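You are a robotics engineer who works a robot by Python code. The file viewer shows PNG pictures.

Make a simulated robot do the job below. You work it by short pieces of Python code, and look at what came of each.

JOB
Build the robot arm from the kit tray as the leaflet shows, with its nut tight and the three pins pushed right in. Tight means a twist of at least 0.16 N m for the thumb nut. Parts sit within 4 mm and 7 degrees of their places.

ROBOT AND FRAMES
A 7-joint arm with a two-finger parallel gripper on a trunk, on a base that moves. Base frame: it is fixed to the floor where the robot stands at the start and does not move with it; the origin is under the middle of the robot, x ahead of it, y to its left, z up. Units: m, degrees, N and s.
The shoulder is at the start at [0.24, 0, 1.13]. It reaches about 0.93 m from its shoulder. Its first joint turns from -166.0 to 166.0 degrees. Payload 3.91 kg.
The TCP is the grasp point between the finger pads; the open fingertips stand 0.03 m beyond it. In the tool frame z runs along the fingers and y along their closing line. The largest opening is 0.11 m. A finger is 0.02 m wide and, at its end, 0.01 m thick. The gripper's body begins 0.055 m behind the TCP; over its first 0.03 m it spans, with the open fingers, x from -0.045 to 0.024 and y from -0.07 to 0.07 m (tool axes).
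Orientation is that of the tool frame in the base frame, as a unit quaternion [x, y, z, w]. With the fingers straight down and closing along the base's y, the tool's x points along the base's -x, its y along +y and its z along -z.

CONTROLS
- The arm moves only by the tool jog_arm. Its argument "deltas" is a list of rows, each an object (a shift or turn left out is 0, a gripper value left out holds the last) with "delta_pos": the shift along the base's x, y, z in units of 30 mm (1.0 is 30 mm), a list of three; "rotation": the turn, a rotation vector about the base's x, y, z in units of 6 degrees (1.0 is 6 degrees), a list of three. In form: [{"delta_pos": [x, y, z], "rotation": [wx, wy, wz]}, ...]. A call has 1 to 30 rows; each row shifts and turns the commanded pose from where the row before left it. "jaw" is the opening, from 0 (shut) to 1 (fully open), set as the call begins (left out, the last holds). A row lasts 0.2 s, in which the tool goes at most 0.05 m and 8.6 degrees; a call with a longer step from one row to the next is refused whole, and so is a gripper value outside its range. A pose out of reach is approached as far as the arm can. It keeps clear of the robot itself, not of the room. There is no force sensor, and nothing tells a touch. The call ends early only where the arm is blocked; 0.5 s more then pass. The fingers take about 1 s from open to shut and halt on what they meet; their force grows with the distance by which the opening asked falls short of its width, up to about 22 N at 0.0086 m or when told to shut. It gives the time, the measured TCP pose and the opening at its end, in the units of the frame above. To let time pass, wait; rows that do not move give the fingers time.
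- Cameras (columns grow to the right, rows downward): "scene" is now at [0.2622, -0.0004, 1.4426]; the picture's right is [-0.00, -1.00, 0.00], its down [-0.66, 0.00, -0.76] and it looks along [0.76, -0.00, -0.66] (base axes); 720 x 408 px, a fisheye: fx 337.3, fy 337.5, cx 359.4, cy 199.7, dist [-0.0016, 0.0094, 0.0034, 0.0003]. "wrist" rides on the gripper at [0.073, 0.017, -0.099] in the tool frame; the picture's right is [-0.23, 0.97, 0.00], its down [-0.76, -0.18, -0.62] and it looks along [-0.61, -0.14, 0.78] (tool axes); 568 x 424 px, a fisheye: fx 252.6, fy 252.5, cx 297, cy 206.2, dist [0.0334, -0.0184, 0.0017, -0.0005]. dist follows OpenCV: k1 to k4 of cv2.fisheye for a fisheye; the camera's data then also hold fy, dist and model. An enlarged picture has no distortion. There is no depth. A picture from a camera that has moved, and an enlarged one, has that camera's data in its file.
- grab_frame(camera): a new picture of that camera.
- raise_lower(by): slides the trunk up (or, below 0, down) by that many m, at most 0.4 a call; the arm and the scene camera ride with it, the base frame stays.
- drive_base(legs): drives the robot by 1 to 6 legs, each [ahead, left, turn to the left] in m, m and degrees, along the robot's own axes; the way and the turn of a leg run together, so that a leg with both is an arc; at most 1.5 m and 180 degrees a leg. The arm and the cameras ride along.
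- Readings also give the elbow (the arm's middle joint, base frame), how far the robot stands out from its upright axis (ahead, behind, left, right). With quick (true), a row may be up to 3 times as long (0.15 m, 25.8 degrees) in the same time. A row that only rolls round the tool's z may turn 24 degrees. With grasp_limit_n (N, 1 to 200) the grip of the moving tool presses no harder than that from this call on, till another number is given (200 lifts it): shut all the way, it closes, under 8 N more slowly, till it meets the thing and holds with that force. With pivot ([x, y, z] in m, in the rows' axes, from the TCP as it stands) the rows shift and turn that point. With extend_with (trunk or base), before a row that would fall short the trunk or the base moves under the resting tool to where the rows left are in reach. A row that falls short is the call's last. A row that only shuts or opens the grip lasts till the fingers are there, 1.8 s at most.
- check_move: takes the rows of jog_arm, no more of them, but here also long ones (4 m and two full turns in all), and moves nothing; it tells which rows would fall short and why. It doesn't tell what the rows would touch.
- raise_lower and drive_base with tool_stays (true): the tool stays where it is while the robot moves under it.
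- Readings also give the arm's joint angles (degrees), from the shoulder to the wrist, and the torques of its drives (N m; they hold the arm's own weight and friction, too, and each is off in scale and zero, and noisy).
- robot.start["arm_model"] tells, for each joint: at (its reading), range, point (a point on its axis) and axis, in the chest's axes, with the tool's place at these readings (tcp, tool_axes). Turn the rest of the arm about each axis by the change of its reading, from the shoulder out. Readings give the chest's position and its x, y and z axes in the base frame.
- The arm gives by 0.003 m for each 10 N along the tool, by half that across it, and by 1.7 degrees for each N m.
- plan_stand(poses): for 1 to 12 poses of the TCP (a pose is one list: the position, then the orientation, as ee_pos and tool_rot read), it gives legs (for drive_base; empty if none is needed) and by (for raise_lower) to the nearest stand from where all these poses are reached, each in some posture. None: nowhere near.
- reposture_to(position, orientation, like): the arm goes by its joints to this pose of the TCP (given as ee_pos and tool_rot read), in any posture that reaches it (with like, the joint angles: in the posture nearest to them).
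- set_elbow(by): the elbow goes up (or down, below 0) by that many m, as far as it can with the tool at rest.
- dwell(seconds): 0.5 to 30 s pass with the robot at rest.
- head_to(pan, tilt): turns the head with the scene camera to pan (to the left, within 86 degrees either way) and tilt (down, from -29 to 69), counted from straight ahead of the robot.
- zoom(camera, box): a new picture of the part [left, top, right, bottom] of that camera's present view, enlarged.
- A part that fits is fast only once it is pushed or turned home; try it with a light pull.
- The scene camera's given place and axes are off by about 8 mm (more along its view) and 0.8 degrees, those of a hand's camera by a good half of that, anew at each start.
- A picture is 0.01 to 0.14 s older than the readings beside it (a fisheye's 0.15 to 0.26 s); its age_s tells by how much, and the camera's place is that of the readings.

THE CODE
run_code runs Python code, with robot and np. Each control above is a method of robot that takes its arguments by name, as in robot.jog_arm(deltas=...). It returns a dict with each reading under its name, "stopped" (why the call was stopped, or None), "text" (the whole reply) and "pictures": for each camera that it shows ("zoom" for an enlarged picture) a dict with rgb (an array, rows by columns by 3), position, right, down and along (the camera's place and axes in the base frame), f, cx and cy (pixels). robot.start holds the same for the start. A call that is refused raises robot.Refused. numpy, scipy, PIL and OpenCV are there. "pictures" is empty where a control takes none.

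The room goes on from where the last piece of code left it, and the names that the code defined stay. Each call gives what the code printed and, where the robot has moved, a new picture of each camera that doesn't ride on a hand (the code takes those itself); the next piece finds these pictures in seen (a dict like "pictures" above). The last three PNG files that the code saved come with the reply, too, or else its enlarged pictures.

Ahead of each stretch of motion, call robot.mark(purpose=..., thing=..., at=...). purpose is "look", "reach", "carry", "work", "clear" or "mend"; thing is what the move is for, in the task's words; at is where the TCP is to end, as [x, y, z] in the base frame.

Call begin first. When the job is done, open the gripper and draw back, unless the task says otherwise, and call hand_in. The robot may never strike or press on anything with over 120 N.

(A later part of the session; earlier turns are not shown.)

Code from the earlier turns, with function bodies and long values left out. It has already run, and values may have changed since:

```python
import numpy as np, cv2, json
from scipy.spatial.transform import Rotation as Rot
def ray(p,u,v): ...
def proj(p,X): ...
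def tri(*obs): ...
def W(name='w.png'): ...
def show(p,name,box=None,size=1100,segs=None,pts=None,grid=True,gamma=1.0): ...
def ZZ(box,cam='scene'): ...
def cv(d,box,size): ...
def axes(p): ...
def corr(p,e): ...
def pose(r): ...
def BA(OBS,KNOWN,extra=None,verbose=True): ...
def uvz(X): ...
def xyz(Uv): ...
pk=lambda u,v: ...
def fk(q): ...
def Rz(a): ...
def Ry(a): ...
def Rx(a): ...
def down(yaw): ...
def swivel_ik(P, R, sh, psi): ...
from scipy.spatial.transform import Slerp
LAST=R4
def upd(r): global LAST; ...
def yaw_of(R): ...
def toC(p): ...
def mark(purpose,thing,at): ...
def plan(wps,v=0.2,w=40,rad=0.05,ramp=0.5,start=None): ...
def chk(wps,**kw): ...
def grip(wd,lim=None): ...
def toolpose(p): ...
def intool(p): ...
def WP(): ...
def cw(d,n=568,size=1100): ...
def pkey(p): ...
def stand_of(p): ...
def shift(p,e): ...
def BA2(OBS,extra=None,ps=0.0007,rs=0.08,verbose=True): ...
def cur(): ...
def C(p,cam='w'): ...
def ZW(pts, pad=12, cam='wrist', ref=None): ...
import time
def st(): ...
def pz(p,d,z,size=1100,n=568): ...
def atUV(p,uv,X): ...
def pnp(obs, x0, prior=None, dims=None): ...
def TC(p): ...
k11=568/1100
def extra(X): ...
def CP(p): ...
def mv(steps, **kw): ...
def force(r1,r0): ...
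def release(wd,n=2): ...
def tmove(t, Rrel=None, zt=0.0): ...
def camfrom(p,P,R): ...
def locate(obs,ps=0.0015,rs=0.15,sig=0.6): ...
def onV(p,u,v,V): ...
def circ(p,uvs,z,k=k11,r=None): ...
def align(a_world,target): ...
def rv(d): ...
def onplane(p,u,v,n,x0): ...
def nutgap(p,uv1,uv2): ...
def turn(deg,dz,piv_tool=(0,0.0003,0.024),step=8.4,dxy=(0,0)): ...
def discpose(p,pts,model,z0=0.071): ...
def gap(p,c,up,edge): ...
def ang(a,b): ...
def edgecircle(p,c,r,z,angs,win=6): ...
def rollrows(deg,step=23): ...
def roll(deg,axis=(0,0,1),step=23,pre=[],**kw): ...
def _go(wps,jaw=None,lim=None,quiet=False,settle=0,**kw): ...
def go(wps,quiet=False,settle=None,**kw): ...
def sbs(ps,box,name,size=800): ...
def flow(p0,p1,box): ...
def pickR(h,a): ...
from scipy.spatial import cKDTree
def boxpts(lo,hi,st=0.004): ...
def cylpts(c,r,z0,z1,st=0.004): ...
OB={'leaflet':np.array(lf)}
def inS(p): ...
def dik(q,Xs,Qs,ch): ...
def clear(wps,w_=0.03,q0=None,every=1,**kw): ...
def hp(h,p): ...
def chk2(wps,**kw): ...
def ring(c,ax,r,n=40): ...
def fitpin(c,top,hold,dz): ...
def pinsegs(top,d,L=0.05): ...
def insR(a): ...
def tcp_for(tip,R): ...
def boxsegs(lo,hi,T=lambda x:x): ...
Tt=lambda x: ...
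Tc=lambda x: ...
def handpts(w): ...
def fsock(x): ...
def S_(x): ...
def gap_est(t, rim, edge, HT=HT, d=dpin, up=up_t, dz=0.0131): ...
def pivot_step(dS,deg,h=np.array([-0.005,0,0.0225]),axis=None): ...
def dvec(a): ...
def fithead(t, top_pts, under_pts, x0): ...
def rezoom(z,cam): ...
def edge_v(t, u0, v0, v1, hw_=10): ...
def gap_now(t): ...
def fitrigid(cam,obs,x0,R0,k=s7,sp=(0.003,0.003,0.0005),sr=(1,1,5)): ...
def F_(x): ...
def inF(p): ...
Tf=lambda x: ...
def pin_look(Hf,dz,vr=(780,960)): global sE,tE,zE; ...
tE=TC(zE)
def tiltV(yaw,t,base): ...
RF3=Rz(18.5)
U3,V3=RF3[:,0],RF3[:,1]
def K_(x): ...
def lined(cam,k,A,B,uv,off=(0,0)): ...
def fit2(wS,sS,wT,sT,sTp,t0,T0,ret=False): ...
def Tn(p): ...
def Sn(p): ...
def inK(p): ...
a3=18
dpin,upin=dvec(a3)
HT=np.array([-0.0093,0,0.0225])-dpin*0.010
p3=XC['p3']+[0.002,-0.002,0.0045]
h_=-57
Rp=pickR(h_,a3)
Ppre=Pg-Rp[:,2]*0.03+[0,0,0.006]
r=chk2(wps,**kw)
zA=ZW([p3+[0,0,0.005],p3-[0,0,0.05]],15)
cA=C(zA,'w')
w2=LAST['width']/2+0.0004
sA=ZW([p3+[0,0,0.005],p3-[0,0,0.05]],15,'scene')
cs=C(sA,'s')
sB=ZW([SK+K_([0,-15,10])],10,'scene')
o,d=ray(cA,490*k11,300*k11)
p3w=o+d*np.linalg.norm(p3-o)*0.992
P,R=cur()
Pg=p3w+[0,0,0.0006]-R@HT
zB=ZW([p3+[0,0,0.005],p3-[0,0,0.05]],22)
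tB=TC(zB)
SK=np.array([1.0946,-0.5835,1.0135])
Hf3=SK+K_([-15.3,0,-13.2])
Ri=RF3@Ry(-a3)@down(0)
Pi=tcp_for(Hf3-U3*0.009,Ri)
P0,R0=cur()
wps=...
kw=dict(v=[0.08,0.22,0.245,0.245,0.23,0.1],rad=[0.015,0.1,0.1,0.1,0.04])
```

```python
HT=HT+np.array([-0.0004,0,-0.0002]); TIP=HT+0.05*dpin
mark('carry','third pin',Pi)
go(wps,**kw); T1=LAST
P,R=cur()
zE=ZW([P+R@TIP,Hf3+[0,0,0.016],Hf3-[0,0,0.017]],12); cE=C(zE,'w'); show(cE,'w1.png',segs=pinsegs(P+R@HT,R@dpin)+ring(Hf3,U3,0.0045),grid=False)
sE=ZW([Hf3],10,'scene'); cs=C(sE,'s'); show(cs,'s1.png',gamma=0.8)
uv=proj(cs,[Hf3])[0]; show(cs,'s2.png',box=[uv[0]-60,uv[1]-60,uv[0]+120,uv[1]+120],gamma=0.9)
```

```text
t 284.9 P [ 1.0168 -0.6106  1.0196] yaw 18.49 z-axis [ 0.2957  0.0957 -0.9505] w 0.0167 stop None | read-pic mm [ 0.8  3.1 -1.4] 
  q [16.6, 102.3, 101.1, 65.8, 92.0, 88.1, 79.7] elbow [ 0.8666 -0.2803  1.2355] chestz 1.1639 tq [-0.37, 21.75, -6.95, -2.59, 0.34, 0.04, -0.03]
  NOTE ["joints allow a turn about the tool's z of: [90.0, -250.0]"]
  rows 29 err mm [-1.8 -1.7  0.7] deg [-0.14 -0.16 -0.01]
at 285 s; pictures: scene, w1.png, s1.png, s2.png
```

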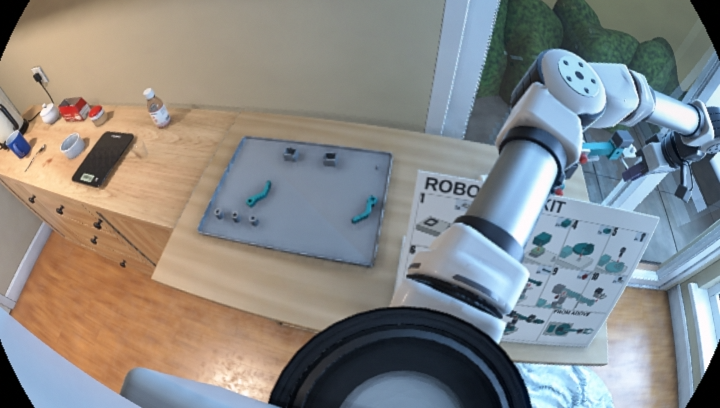

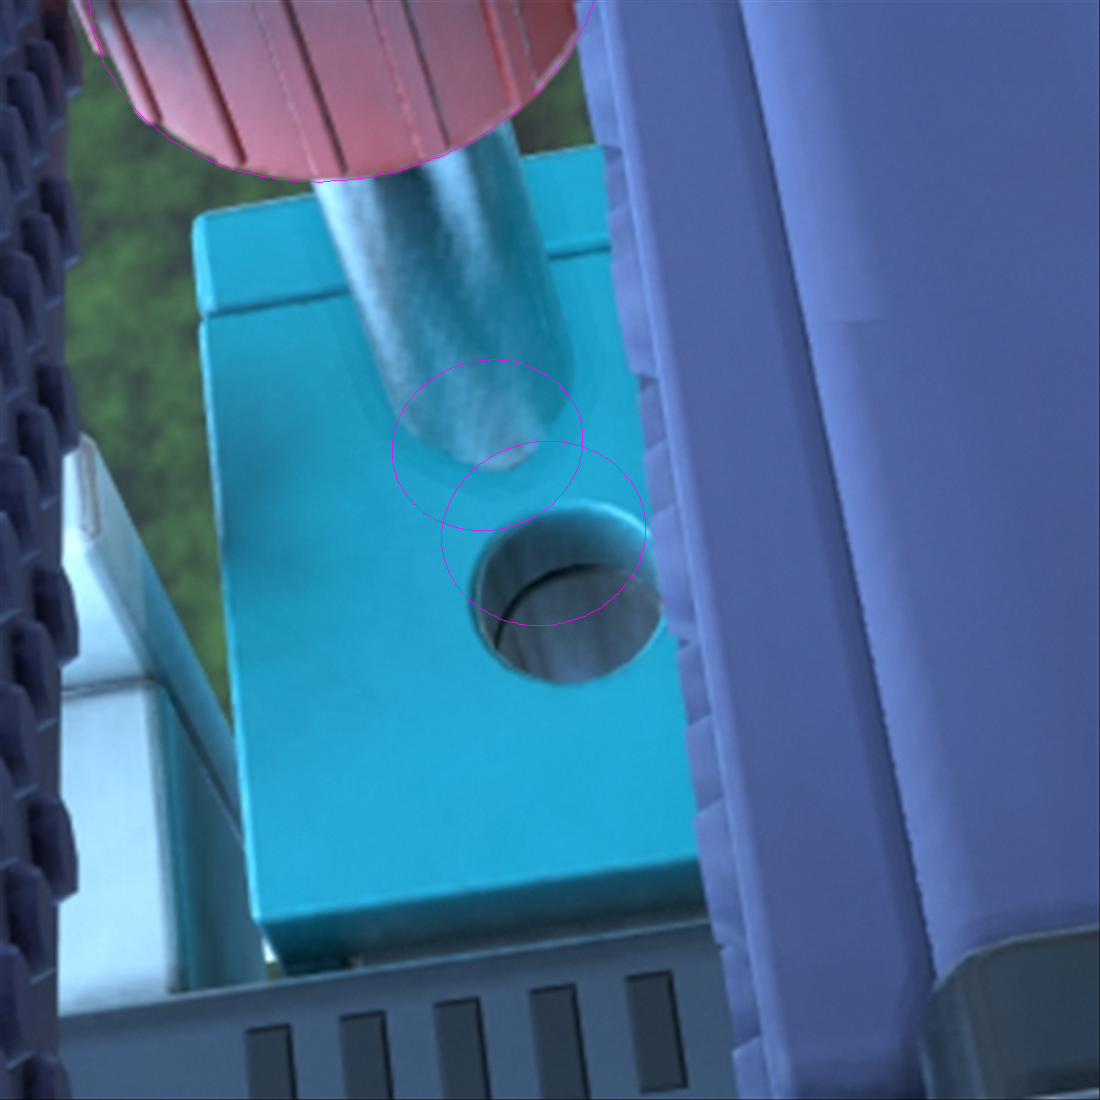

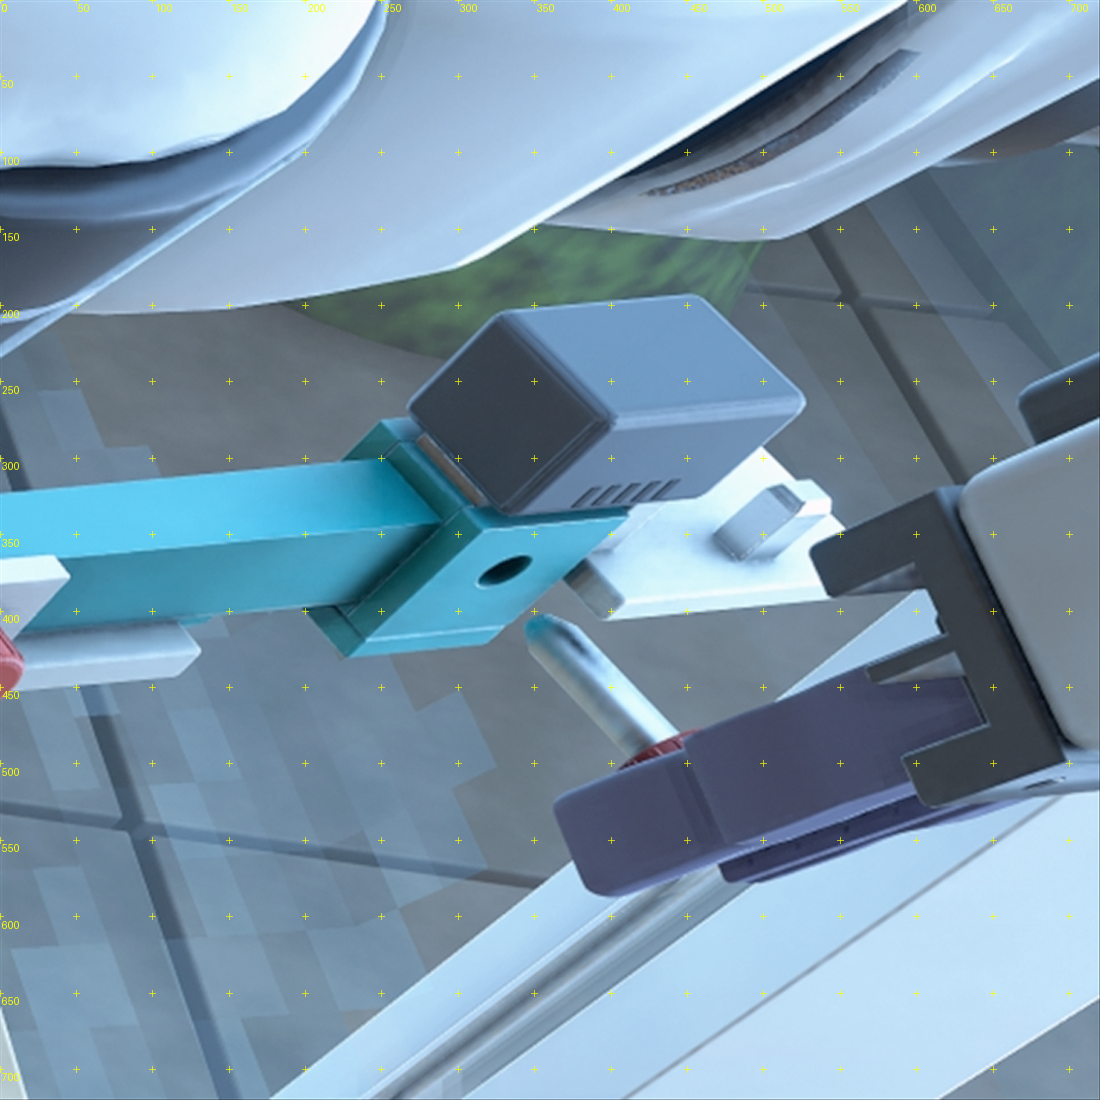

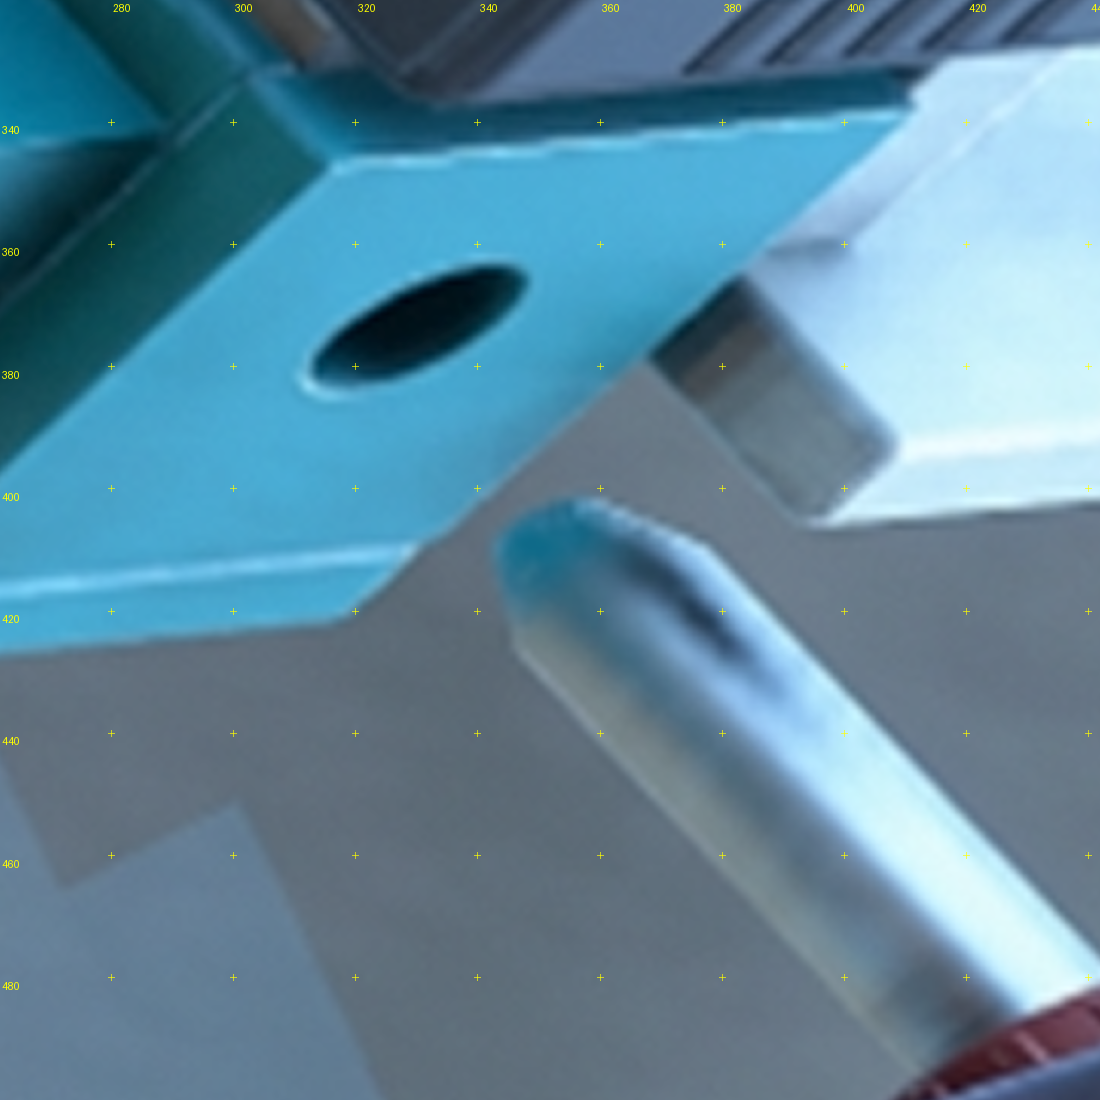

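```python
Hh,e1=tri((cE,570*k11,593*k11),(cs,330,374)); Tp,e2=tri((cE,497*k11,434*k11),(cs,352,407))
off=RF3.T@(Hh-Tp)*1e3; print(e1,e2,'hole-tip',off)
t0=onplane(cE,497*k11,434*k11,U3,P+R@TIP)
for g in (7,9,11):
    X=onplane(cE,570*k11,593*k11,U3,t0+U3*g*1e-3); print(g,RF3.T@(X-t0)*1e3,[(RF3.T@(onplane(cE,u*k11,v*k11,U3,X)-X)*1e3).round(1) for u,v in [(254,918),(200,320)]])
```

```text
[0.0, 0.0] [0.0002, 0.0002] hole-tip [11.0745  1.3535  2.4102]
7 [7.     1.6647 4.2846] [array([  0. , -14.7,  12.4]), array([ -0. , -14.8, -16.3])]
9 [9.     1.5463 3.2966] [array([  0. , -14.9,  12.6]), array([ -0. , -15. , -16.5])]
11 [11.      1.4279  2.3087] [array([  0. , -15.1,  12.8]), array([  0. , -15.2, -16.7])]
at 285 s; pictures: none, as the robot has not moved
```

```python
mark('work','third pin into the beam socket',P+K_([37,1.4,2.3]))
sE0=sE
mv([(K_([6,1.4,2.35]),None),(K_([25,1.4,2.35]),None)],v=0.025,rad=0.003,settle=2)
f=RF3.T@force(LAST,T1)[:3]; print(f)
sE=ZW([Hf3],10,'scene'); sh=flow(sE0,sE,[270,200,420,330]); print('motor shift px',sh)
if f[0]>-2.2 and np.linalg.norm(sh)<12:
    mv([(K_([12,0,0]),None)],v=0.02,settle=2)
    f=RF3.T@force(LAST,T1)[:3]; print(f)
pin_look(Hf3,0.0131); print('motor shift px',flow(sE0,sE,[270,200,420,330]))
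```

```text
t 287.0 P [ 1.0411 -0.5979  1.0235] yaw 18.37 z-axis [ 0.2954  0.0959 -0.9506] w 0.0167 stop None | read-pic mm [-0.2 -0.5 -1.4] 
  q [15.7, 102.2, 101.2, 63.1, 92.1, 87.5, 83.2] elbow [ 0.8708 -0.2735  1.2364] chestz 1.1639 tq [-2.09, 21.25, -5.94, -2.63, 0.41, 0.47, -0.12]
  NOTE ["joints allow a turn about the tool's z of: [80.0, -250.0]"]
  rows 8 err mm [1.  3.5 1.6] deg [ 0.05  0.03 -0.11]
[-0.7248 -3.3322  1.14  ]
motor shift px [-13.4783 -13.6937]
motor shift px [-13.4787 -13.6871]
at 287 s; pictures: scene, w1.png, s1.png
```

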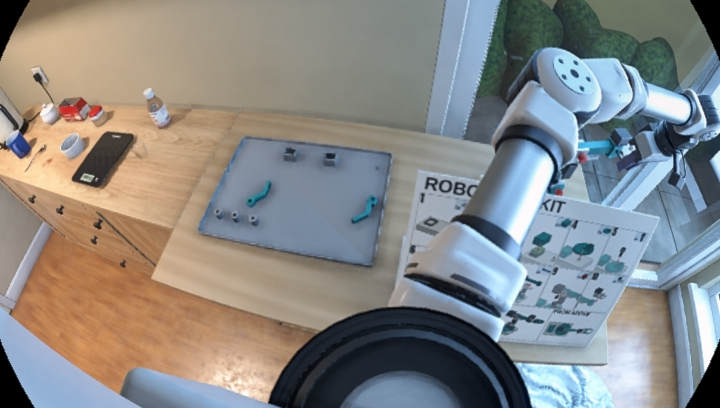

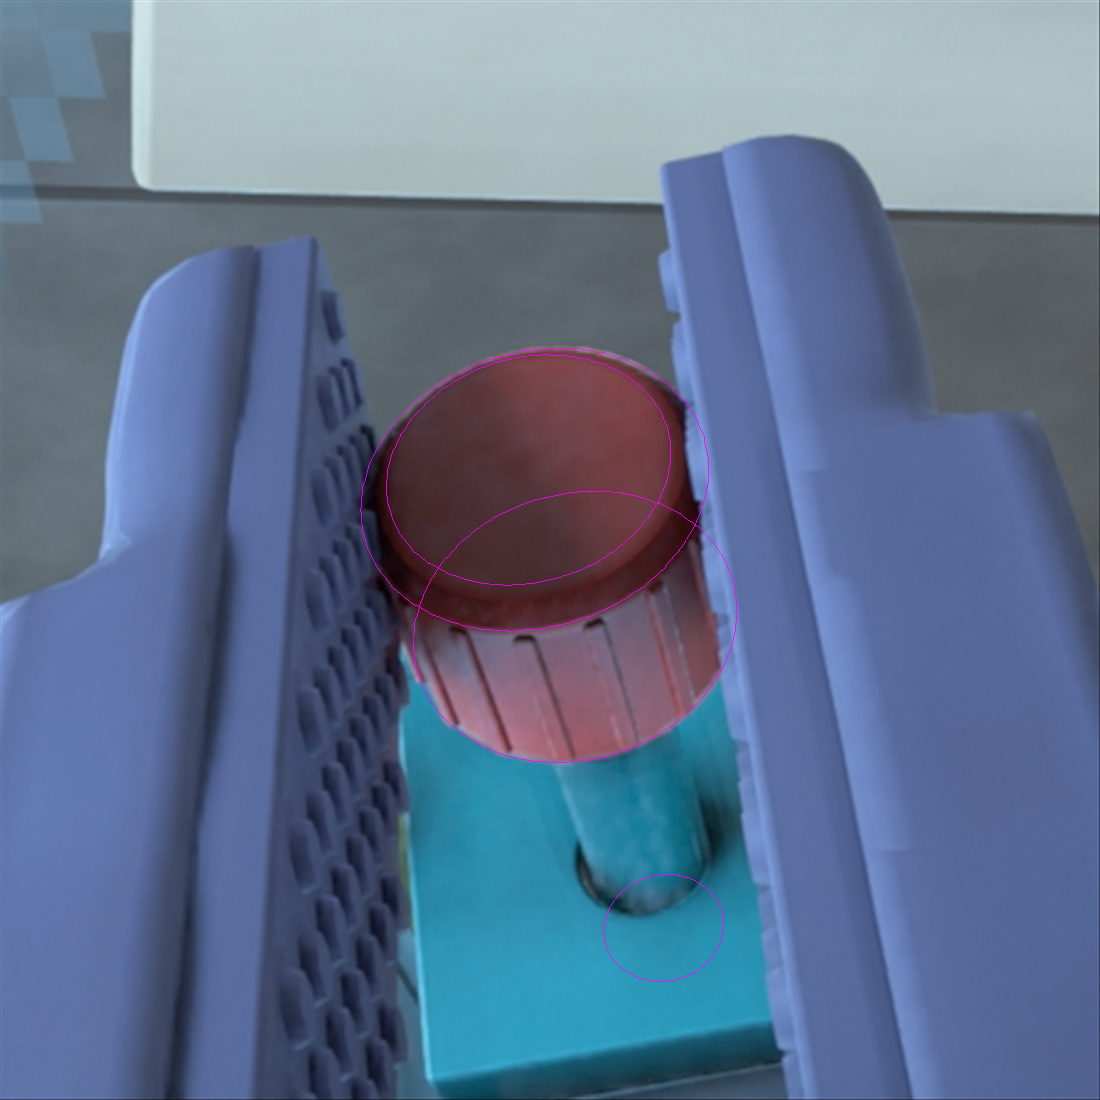

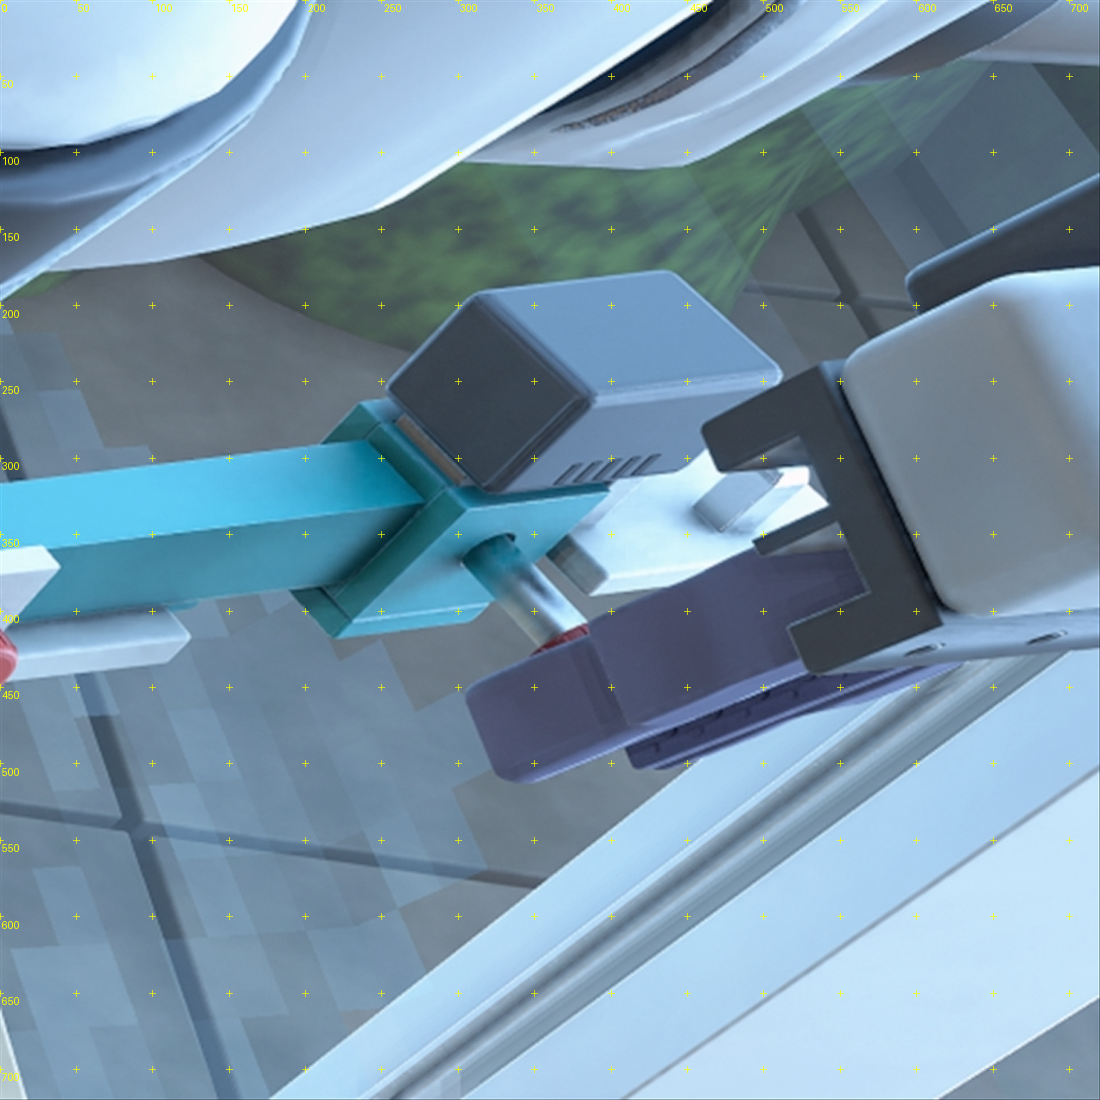

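```python
mv([(K_([0,-2.0,0.3]),[0,0,1.0]),(K_([11,-1.85,0.3]),[0,0,1.0])],v=[0.008,0.02],rad=0.001,w=4,settle=2)
f=RF3.T@force(LAST,T1)[:3]; print(f)
pin_look(Hf3,0.0131); print('motor shift px',flow(sE0,sE,[270,200,420,330]))
```

```text
t 288.9 P [ 1.054  -0.5979  1.0213] yaw 19.29 z-axis [ 0.2901  0.1014 -0.9516] w 0.0167 stop None | read-pic mm [-1.1  1.7  0.8] 
  q [16.7, 101.6, 101.4, 59.5, 92.0, 87.6, 85.0] elbow [ 0.8681 -0.2782  1.2322] chestz 1.1649 tq [-0.13, 23.08, -6.7, -2.72, 0.65, -0.3, 0.04]
  NOTE ["joints allow a turn about the tool's z of: [80.0, -260.0]"]
  rows 7 err mm [ 1.9 -1.7 -2.6] deg [ 0.05  0.22 -0.08]
[-0.6308  1.4554 -0.79  ]
motor shift px [ -9.0608 -10.3795]
at 289 s; pictures: scene, w1.png, s1.png
```

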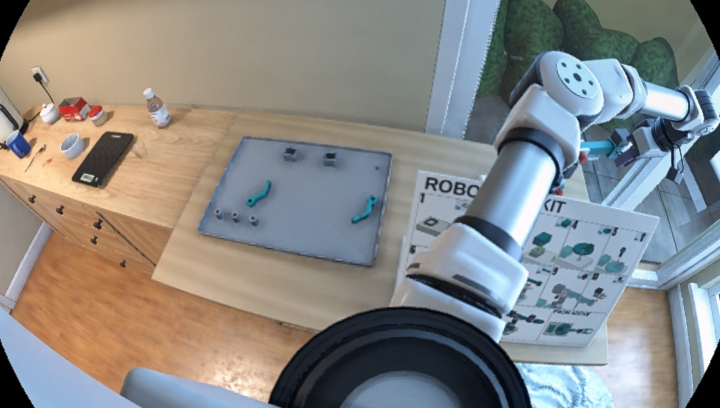

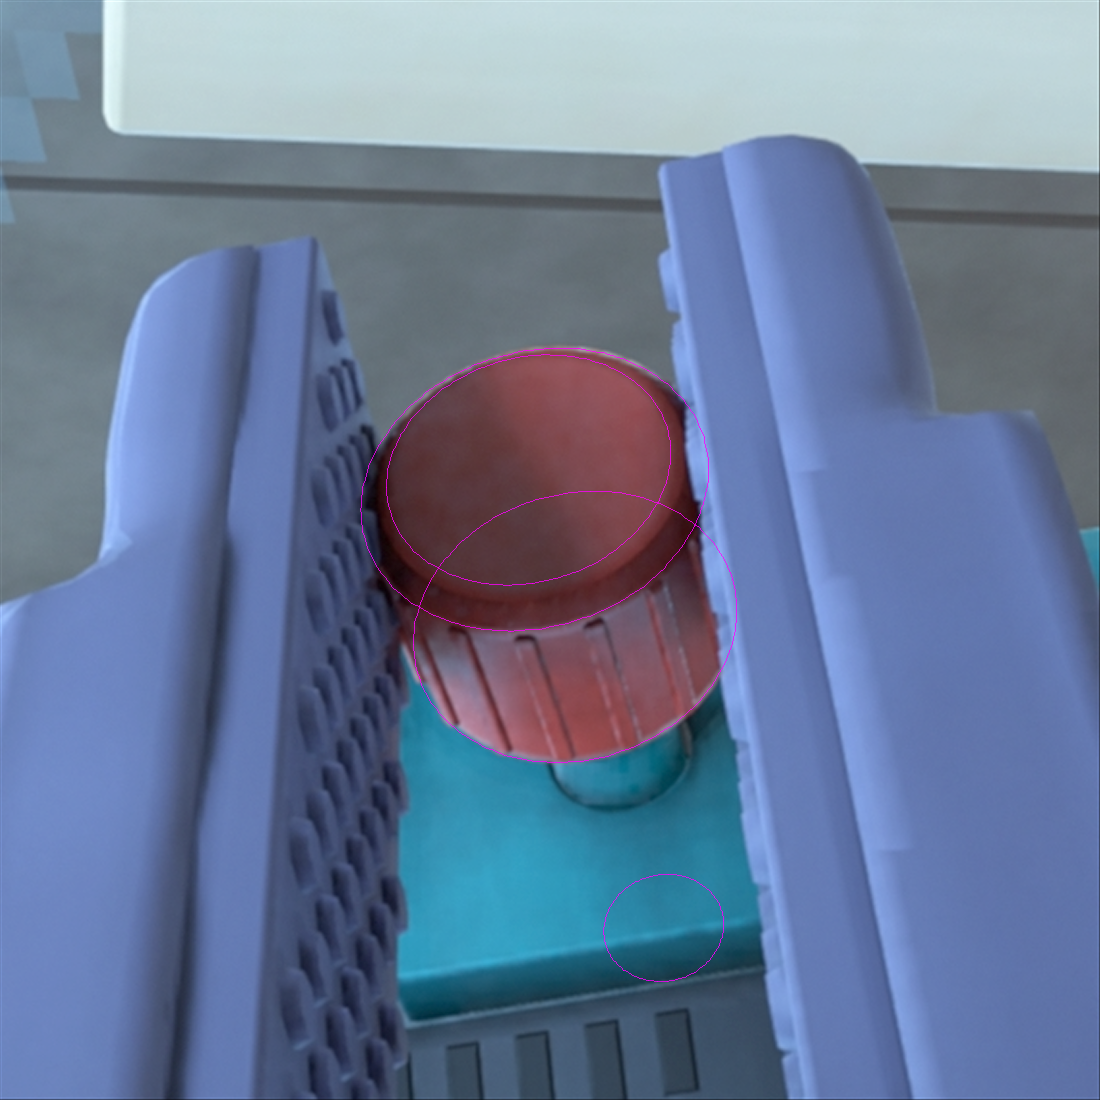

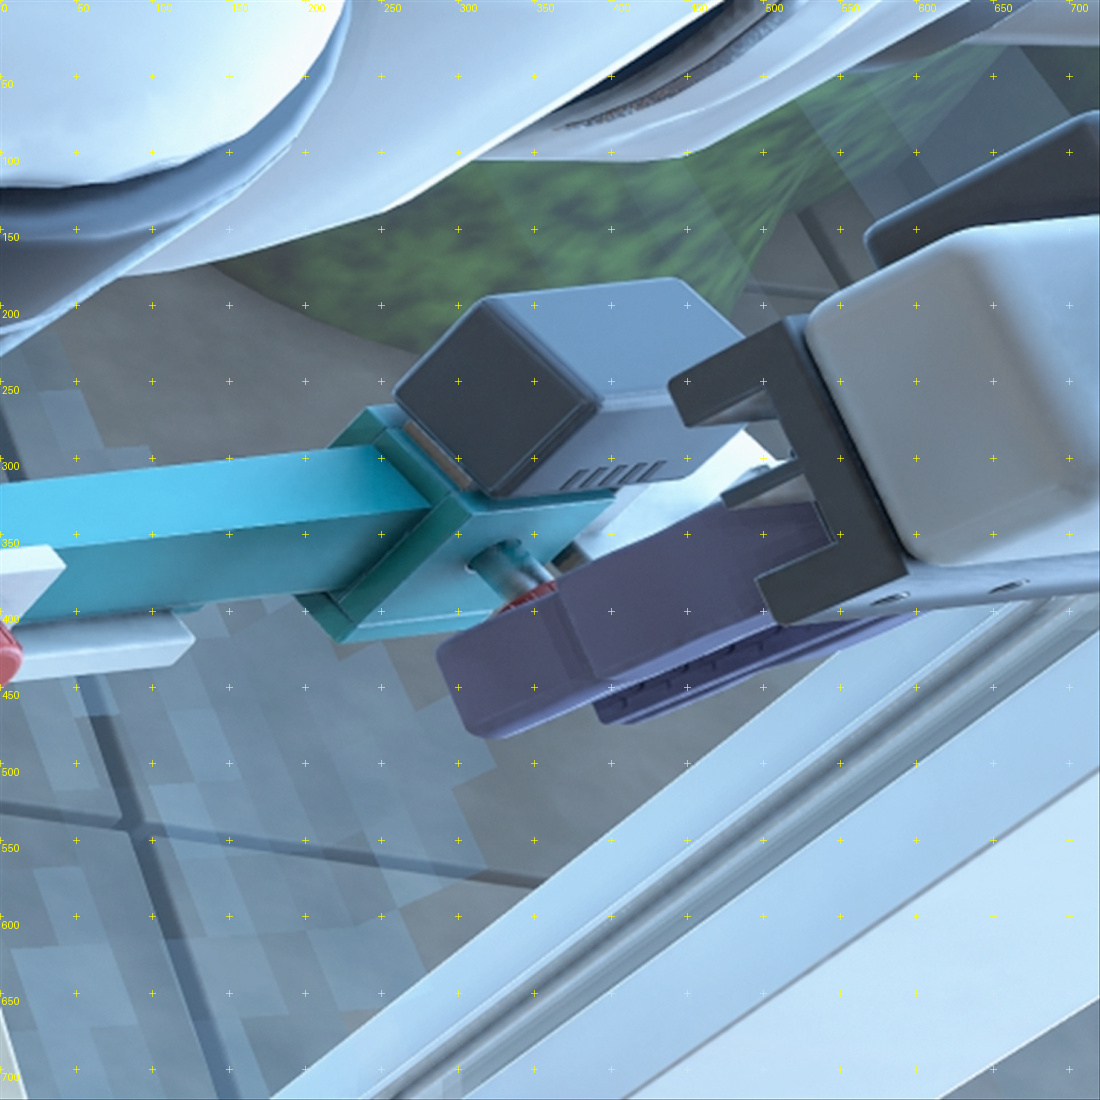

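```python
g=gap_est(tE,(622,806),(620,942),HT,dpin,upin,dz=0.0131); print(g)
mark('clear','third pin',[1.05,-0.598,1.078])
release(0.028,3); st()
pin_look(Hf3,0.0131); sh=flow(sE0,sE,[270,200,420,330]); print('motor shift px',sh)
```

```text
[[12.7  0.3]
 [12.9 -0.8]]
t 290.1 P [ 1.0531 -0.5986  1.022 ] yaw 19.25 z-axis [ 0.291   0.1013 -0.9514] w 0.0277 stop None | read-pic mm [ 1.2  2.5 -0.2] 
  q [16.7, 101.7, 101.4, 59.6, 92.0, 87.7, 85.0] elbow [ 0.8651 -0.2804  1.2329] chestz 1.165 tq [-0.49, 22.28, -6.48, -2.08, 0.33, 0.04, 0.0]
  NOTE ["joints allow a turn about the tool's z of: [80.0, -260.0]"]
motor shift px [ -7.0993 -10.0179]
at 290 s; pictures: scene, w1.png, s1.png
```

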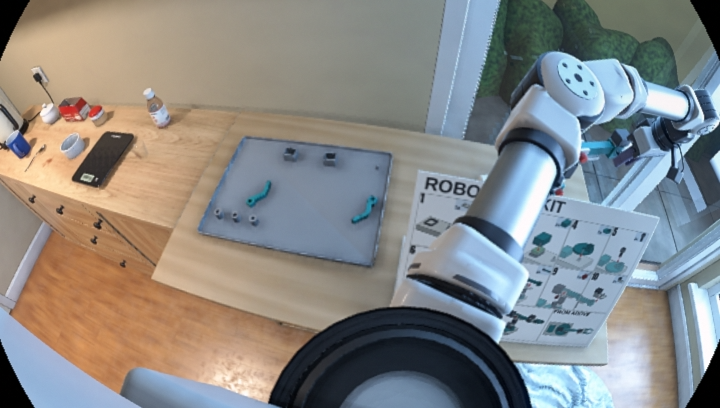

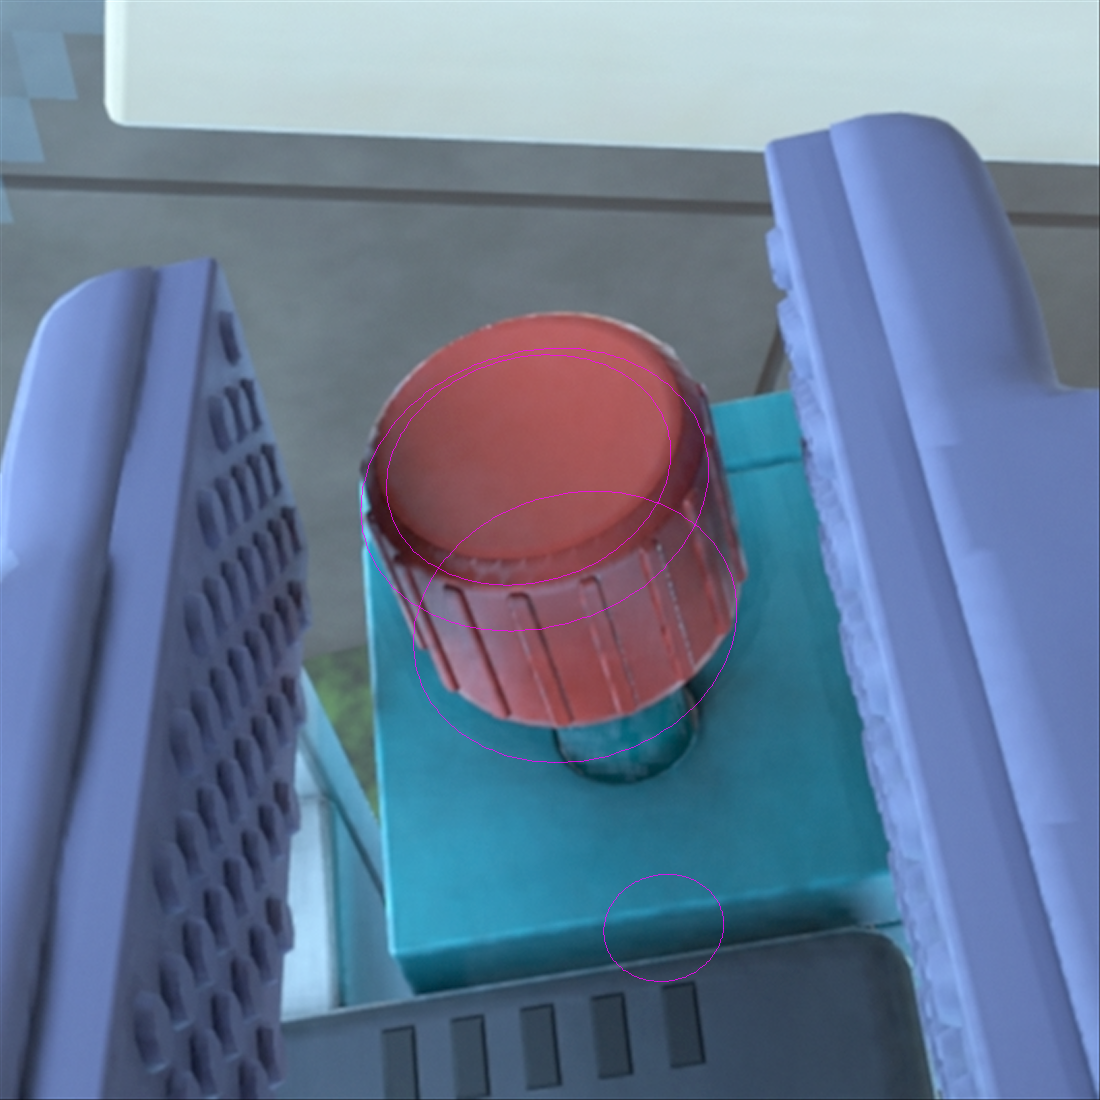

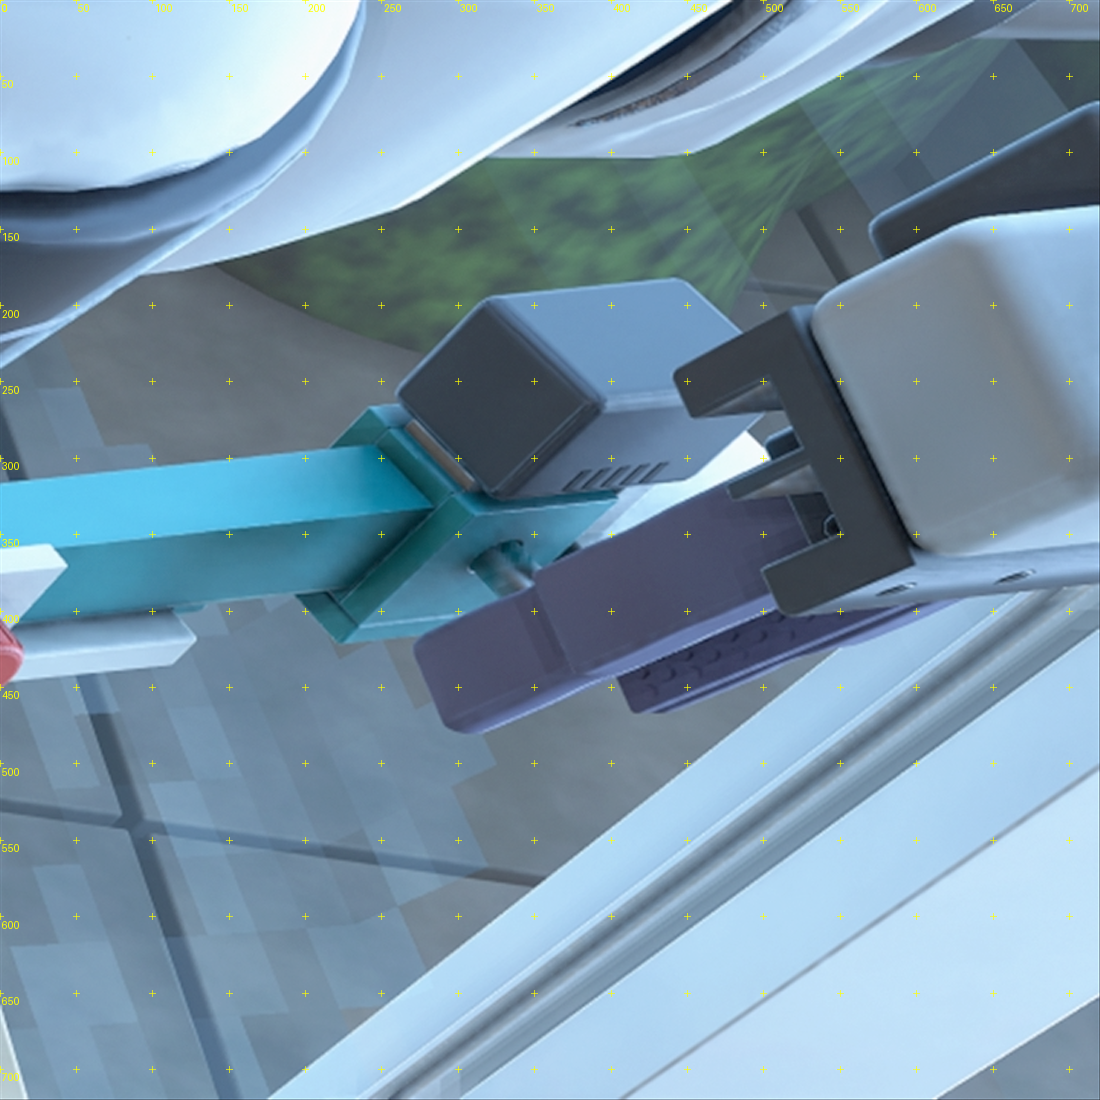

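```python
SK=SK+K_([3.4,0.3,0]); RF3=Rz(19.6); U3,V3=RF3[:,0],RF3[:,1]
OB['beam']=inK(np.vstack([boxpts([-.009,.015,-.028],[.009,.145,-.004],.003),boxpts([-.02,.145,-.038],[.02,.193,.006],.003),boxpts([-.0153,-.0153,-.035],[.0153,.0153,0],.003),boxpts([-.03,.106,-.026],[.0153,.125,-.007],.003)]))
OB['unit']=inK(np.vstack([boxpts([-.016,-.028,.002],[.016,.013,.026],.003),boxpts([-.025,-.076,-.025],[.025,-.019,-.018],.003),boxpts([-.018,-.057,-.018],[.018,-.048,-.001],.003)]))
OB['pin']=inK(boxpts([-.043,-.009,-.023],[-.028,.009,-.004],.003))
KD={k:cKDTree(v) for k,v in OB.items()}; HELD=None
Rq=tiltV(109.6,33,19.6); A3=SK+[0,0,-0.0132]; Pq=A3-U3*0.0128-Rq[:,0]*0.0143-Rq[:,2]*0.021; print(Pq,Rq[:,2],Rq[:,0])
P0,R0=cur(); sl=Slerp([0,1],Rot.from_matrix([R0,Rq]))
wps=[(P0+K_([-4,0,42]),R0),(P0+K_([14,18,58]),sl(0.45).as_matrix()),(Pq+K_([0,14,40]),Rq),(Pq,Rq)]
kw=dict(v=[0.12,0.1,0.1,0.07],rad=[0.012,0.02,0.01])
qp=clear(wps,0.074,**kw); print(chk2(wps,**kw))
```

```text
[ 1.0778 -0.5644  1.0101] [ 0.1827 -0.5131 -0.8387] [ 0.2813 -0.7901  0.5446]
0 [ 1.053 -0.599  1.022] [ 17. 102. 101.  59.  92.  88.  85.] E [ 0.87 -0.28  1.23] er0.000 [('fing-unit', 4), ('fing-column', 15), ('fing-beam', 20)]
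1 [ 1.053 -0.599  1.026] [ 17. 102. 101.  59.  92.  88.  85.] E [ 0.86 -0.28  1.23] er0.000 [('fing-unit', 7), ('fing-column', 19), ('fing-beam', 20)]
2 [ 1.052 -0.599  1.04 ] [ 18. 103. 101.  58.  91.  89.  86.] E [ 0.86 -0.28  1.24] er0.000 [('fing-unit', 13), ('fing-beam', 22), ('fing-pin', 27)]
3 [ 1.05  -0.598  1.061] [ 18. 104. 100.  58.  90.  91.  86.] E [ 0.86 -0.28  1.25] er0.000 [('fing-unit', 18), ('fing-beam', 34), ('fing-pin', 34)]
4 [ 1.052 -0.595  1.066] [ 16. 104.  98.  58.  89.  90.  81.] E [ 0.86 -0.27  1.25] er0.000 [('fing-unit', 12), ('fing-beam', 35), ('fing-pin', 37)]
5 [ 1.053 -0.592  1.069] [ 15. 104.  97.  58.  87.  90.  75.] E [ 0.87 -0.27  1.25] er0.000 [('fing-unit', 8), ('fing-beam', 35), ('fing-pin', 40)]
6 [ 1.055 -0.588  1.072] [ 13. 104.  95.  59.  85.  89.  69.] E [ 0.87 -0.25  1.25] er0.000 [('fing-unit', 9), ('fing-beam', 36), ('fing-pin', 42)]
7 [ 1.057 -0.584  1.074] [ 11. 103.  93.  60.  84.  87.  62.] E [ 0.88 -0.24  1.25] er0.000 [('fing-unit', 11), ('fing-beam', 37), ('fing-pin', 43)]
8 [ 1.059 -0.58   1.075] [  8. 103.  92.  62.  83.  85.  55.] E [ 0.88 -0.23  1.24] er0.000 [('fing-unit', 12), ('fing-beam', 38), ('fing-pin', 43)]
9 [ 1.061 -0.576  1.074] [  6. 102.  91.  64.  82.  83.  48.] E [ 0.88 -0.21  1.24] er0.000 [('fing-unit', 11), ('fing-beam', 37), ('fing-pin', 42)]
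10 [ 1.063 -0.572  1.072] [  3. 101.  89.  67.  81.  80.  41.] E [ 0.89 -0.2   1.23] er0.000 [('fing-unit', 9), ('fing-beam', 35), ('fing-pin', 40)]
11 [ 1.065 -0.568  1.07 ] [  1. 100.  89.  69.  81.  77.  34.] E [ 0.89 -0.18  1.23] er0.000 [('fing-unit', 5), ('fing-beam', 31), ('fing-pin', 38)]
12 [ 1.066 -0.565  1.066] [-2. 99. 88. 72. 81. 73. 26.] E [ 0.89 -0.17  1.22] er0.000 [('fing-unit', 1), ('fing-beam', 26), ('fing-pin', 34)]
13 [ 1.068 -0.561  1.061] [-4. 98. 88. 75. 82. 70. 19.] E [ 0.9  -0.15  1.22] er0.000 [('fing-unit', 0), ('fing-beam', 21), ('fing-pin', 30)]
14 [ 1.07  -0.557  1.057] [-7. 97. 88. 78. 83. 66. 11.] E [ 0.9  -0.14  1.21] er0.000 [('fing-unit', 0), ('fing-beam', 17), ('fing-pin', 26)]
15 [ 1.072 -0.554  1.053] [-9. 96. 88. 81. 85. 62.  2.] E [ 0.9  -0.12  1.2 ] er0.000 [('fing-unit', 4), ('fing-beam', 14), ('fing-pin', 22)]
16 [ 1.074 -0.553  1.044] [-10.  95.  88.  83.  87.  59.  -3.] E [ 0.9  -0.11  1.2 ] er0.000 [('fing-unit', 7), ('fing-beam', 11), ('fing-pin', 15)]
17 [ 1.075 -0.557  1.032] [-9. 94. 89. 82. 87. 58. -3.] E [ 0.9  -0.12  1.19] er0.000 [('fing-pin', 6), ('fing-unit', 8), ('fing-beam', 8)]
18 [ 1.077 -0.561  1.02 ] [-9. 93. 90. 81. 88. 58. -3.] E [ 0.9  -0.12  1.19] er0.000 [('fing-pin', 6), ('fing-unit', 8), ('fing-beam', 8)]
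19 [ 1.078 -0.564  1.013] [-8. 93. 90. 81. 89. 57. -3.] E [ 0.9  -0.13  1.18] er0.000 [('fing-pin', 6), ('fing-unit', 8), ('fing-beam', 8)]
20 [ 1.078 -0.564  1.01 ] [-8. 93. 91. 81. 89. 57. -3.] E [ 0.9  -0.13  1.18] er0.000 [('fing-pin', 6), ('fing-unit', 8), ('fing-beam', 8)]
(20, 'every row is in reach')
at 290 s; pictures: scene
```

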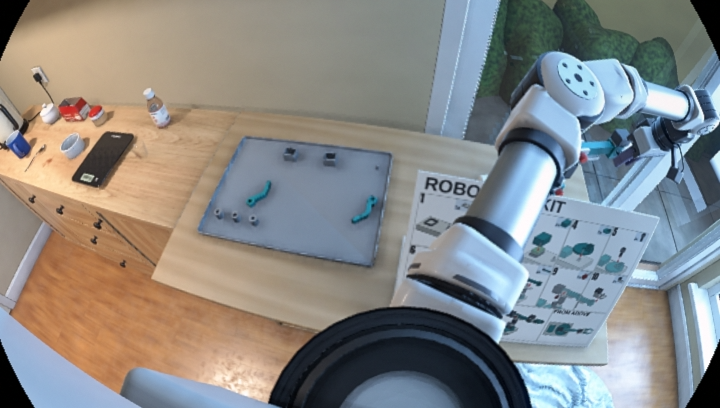

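```python
wps=[(P0+K_([-4,0,50]),R0),(P0+K_([16,20,66]),sl(0.45).as_matrix()),(Pq+K_([0,16,62]),Rq),(Pq,Rq)]
kw=dict(v=[0.12,0.1,0.1,0.08],rad=[0.012,0.02,0.012])
qp=clear(wps,0.078,**kw); r=chk2(wps,**kw); print(r)
```

```text
0 [ 1.053 -0.599  1.022] [ 17. 102. 101.  59.  92.  88.  85.] E [ 0.87 -0.28  1.23] er0.000 [('fing-unit', 4), ('fing-column', 15), ('fing-beam', 20)]
1 [ 1.053 -0.599  1.027] [ 17. 102. 101.  59.  92.  88.  85.] E [ 0.86 -0.28  1.23] er0.000 [('fing-unit', 7), ('fing-column', 18), ('fing-beam', 20)]
2 [ 1.052 -0.599  1.04 ] [ 18. 103. 101.  58.  91.  89.  86.] E [ 0.86 -0.28  1.24] er0.000 [('fing-unit', 13), ('fing-beam', 22), ('fing-pin', 29)]
3 [ 1.05  -0.6    1.062] [ 18. 104. 100.  58.  90.  91.  87.] E [ 0.86 -0.28  1.25] er0.000 [('fing-unit', 20), ('fing-beam', 35), ('fing-pin', 36)]
4 [ 1.051 -0.596  1.073] [ 17. 105.  98.  57.  89.  91.  83.] E [ 0.86 -0.28  1.25] er0.000 [('fing-unit', 17), ('fing-beam', 42), ('fing-pin', 44)]
5 [ 1.053 -0.592  1.077] [ 15. 105.  97.  58.  87.  90.  77.] E [ 0.87 -0.27  1.25] er0.000 [('fing-unit', 15), ('fing-beam', 43), ('fing-pin', 47)]
6 [ 1.055 -0.588  1.08 ] [ 13. 104.  95.  58.  85.  89.  71.] E [ 0.87 -0.26  1.25] er0.000 [('fing-unit', 16), ('fing-beam', 44), ('fing-pin', 49)]
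7 [ 1.057 -0.583  1.082] [ 11. 104.  93.  60.  84.  88.  64.] E [ 0.87 -0.24  1.25] er0.000 [('fing-unit', 19), ('fing-beam', 46), ('fing-pin', 50)]
8 [ 1.059 -0.579  1.084] [  9. 103.  92.  61.  82.  86.  57.] E [ 0.88 -0.23  1.25] er0.000 [('fing-unit', 21), ('fing-beam', 47), ('fing-pin', 51)]
9 [ 1.061 -0.574  1.084] [  6. 103.  90.  63.  81.  84.  50.] E [ 0.88 -0.22  1.24] er0.000 [('fing-unit', 21), ('fing-beam', 47), ('fing-pin', 51)]
10 [ 1.063 -0.57   1.084] [  4. 102.  89.  66.  81.  81.  43.] E [ 0.89 -0.2   1.24] er0.000 [('fing-unit', 20), ('fing-beam', 46), ('fing-pin', 50)]
11 [ 1.065 -0.567  1.083] [  1. 101.  88.  68.  80.  78.  35.] E [ 0.89 -0.18  1.24] er0.000 [('fing-unit', 19), ('fing-beam', 45), ('fing-pin', 49)]
12 [ 1.066 -0.563  1.081] [ -1. 100.  87.  71.  80.  75.  28.] E [ 0.89 -0.17  1.23] er0.000 [('fing-unit', 16), ('fing-beam', 42), ('fing-pin', 47)]
13 [ 1.068 -0.559  1.078] [-4. 99. 87. 74. 81. 72. 20.] E [ 0.89 -0.15  1.23] er0.000 [('fing-unit', 13), ('fing-beam', 39), ('fing-pin', 45)]
14 [ 1.07  -0.556  1.076] [-6. 99. 87. 77. 82. 68. 12.] E [ 0.9  -0.14  1.22] er0.000 [('fing-unit', 12), ('fing-beam', 35), ('fing-pin', 43)]
15 [ 1.071 -0.554  1.073] [-9. 98. 87. 80. 83. 64.  3.] E [ 0.9  -0.12  1.22] er0.000 [('fing-unit', 12), ('fing-beam', 33), ('fing-pin', 40)]
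16 [ 1.073 -0.551  1.066] [-10.  97.  87.  83.  85.  61.  -3.] E [ 0.9  -0.11  1.21] er0.000 [('fing-unit', 11), ('fing-beam', 28), ('fing-pin', 34)]
17 [ 1.074 -0.554  1.051] [-10.  96.  88.  82.  86.  60.  -3.] E [ 0.9  -0.12  1.2 ] er0.000 [('fing-unit', 10), ('fing-beam', 16), ('fing-pin', 20)]
18 [ 1.076 -0.558  1.036] [-9. 95. 89. 82. 87. 59. -3.] E [ 0.9  -0.12  1.2 ] er0.000 [('fing-pin', 9), ('fing-unit', 10), ('fing-beam', 10)]
19 [ 1.077 -0.561  1.022] [-9. 94. 90. 81. 88. 58. -3.] E [ 0.9  -0.12  1.19] er0.000 [('fing-pin', 8), ('fing-unit', 10), ('fing-beam', 10)]
20 [ 1.078 -0.564  1.013] [-8. 93. 91. 81. 88. 57. -3.] E [ 0.9  -0.13  1.18] er0.000 [('fing-pin', 8), ('fing-unit', 10), ('fing-beam', 10)]
21 [ 1.078 -0.564  1.01 ] [-8. 93. 91. 81. 89. 57. -3.] E [ 0.9  -0.13  1.18] er0.000 [('fing-pin', 8), ('fing-unit', 10), ('fing-beam', 10)]
(21, 'every row is in reach')
at 290 s; pictures: scene
```

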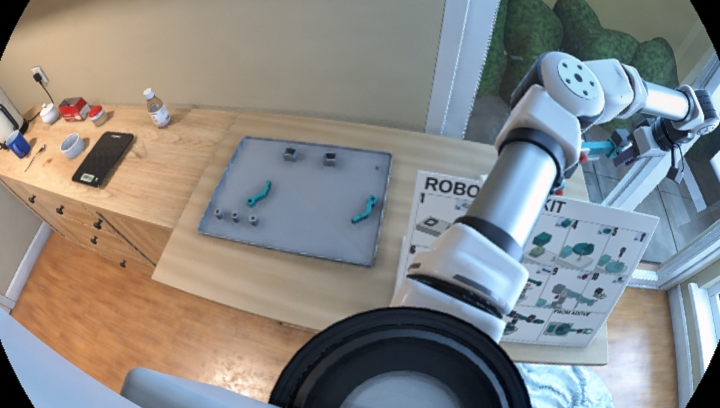

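```python
mark('reach','third pin',Pq)
go(wps,jaw=0.078,**kw); Tq=LAST
zE=ZW([A3+K_([-50,0,0]),A3+K_([30,0,0]),A3+K_([0,-25,20])],6); tE=TC(zE); show(tE,'w1.png',gamma=0.9)
sE=ZW([Hf3],10,'scene'); show(sE,'s1.png',gamma=0.8); print('motor shift px',flow(sE0,sE,[0,330,150,450]))
```

```text
t 295.0 P [ 1.0778 -0.5642  1.0119] yaw 109.69 z-axis [ 0.1795 -0.5153 -0.838 ] w 0.0776 stop None | read-pic mm [ 0.8  1.5 -1.4] 
  q [-8.8, 92.9, 90.8, 81.1, 88.1, 56.6, -2.5] elbow [ 0.9002 -0.1252  1.1824] chestz 1.165 tq [-0.62, 19.46, -9.19, -0.56, 0.06, -0.67, -0.02]
  NOTE ["joints allow a turn about the tool's z of: [170.0, -170.0]"]
  rows 21 err mm [-0.1  0.2  1.8] deg [-0.17  0.28  0.09]
motor shift px [-1.9994 -4.2525]
at 295 s; pictures: scene, w1.png, s1.png
```

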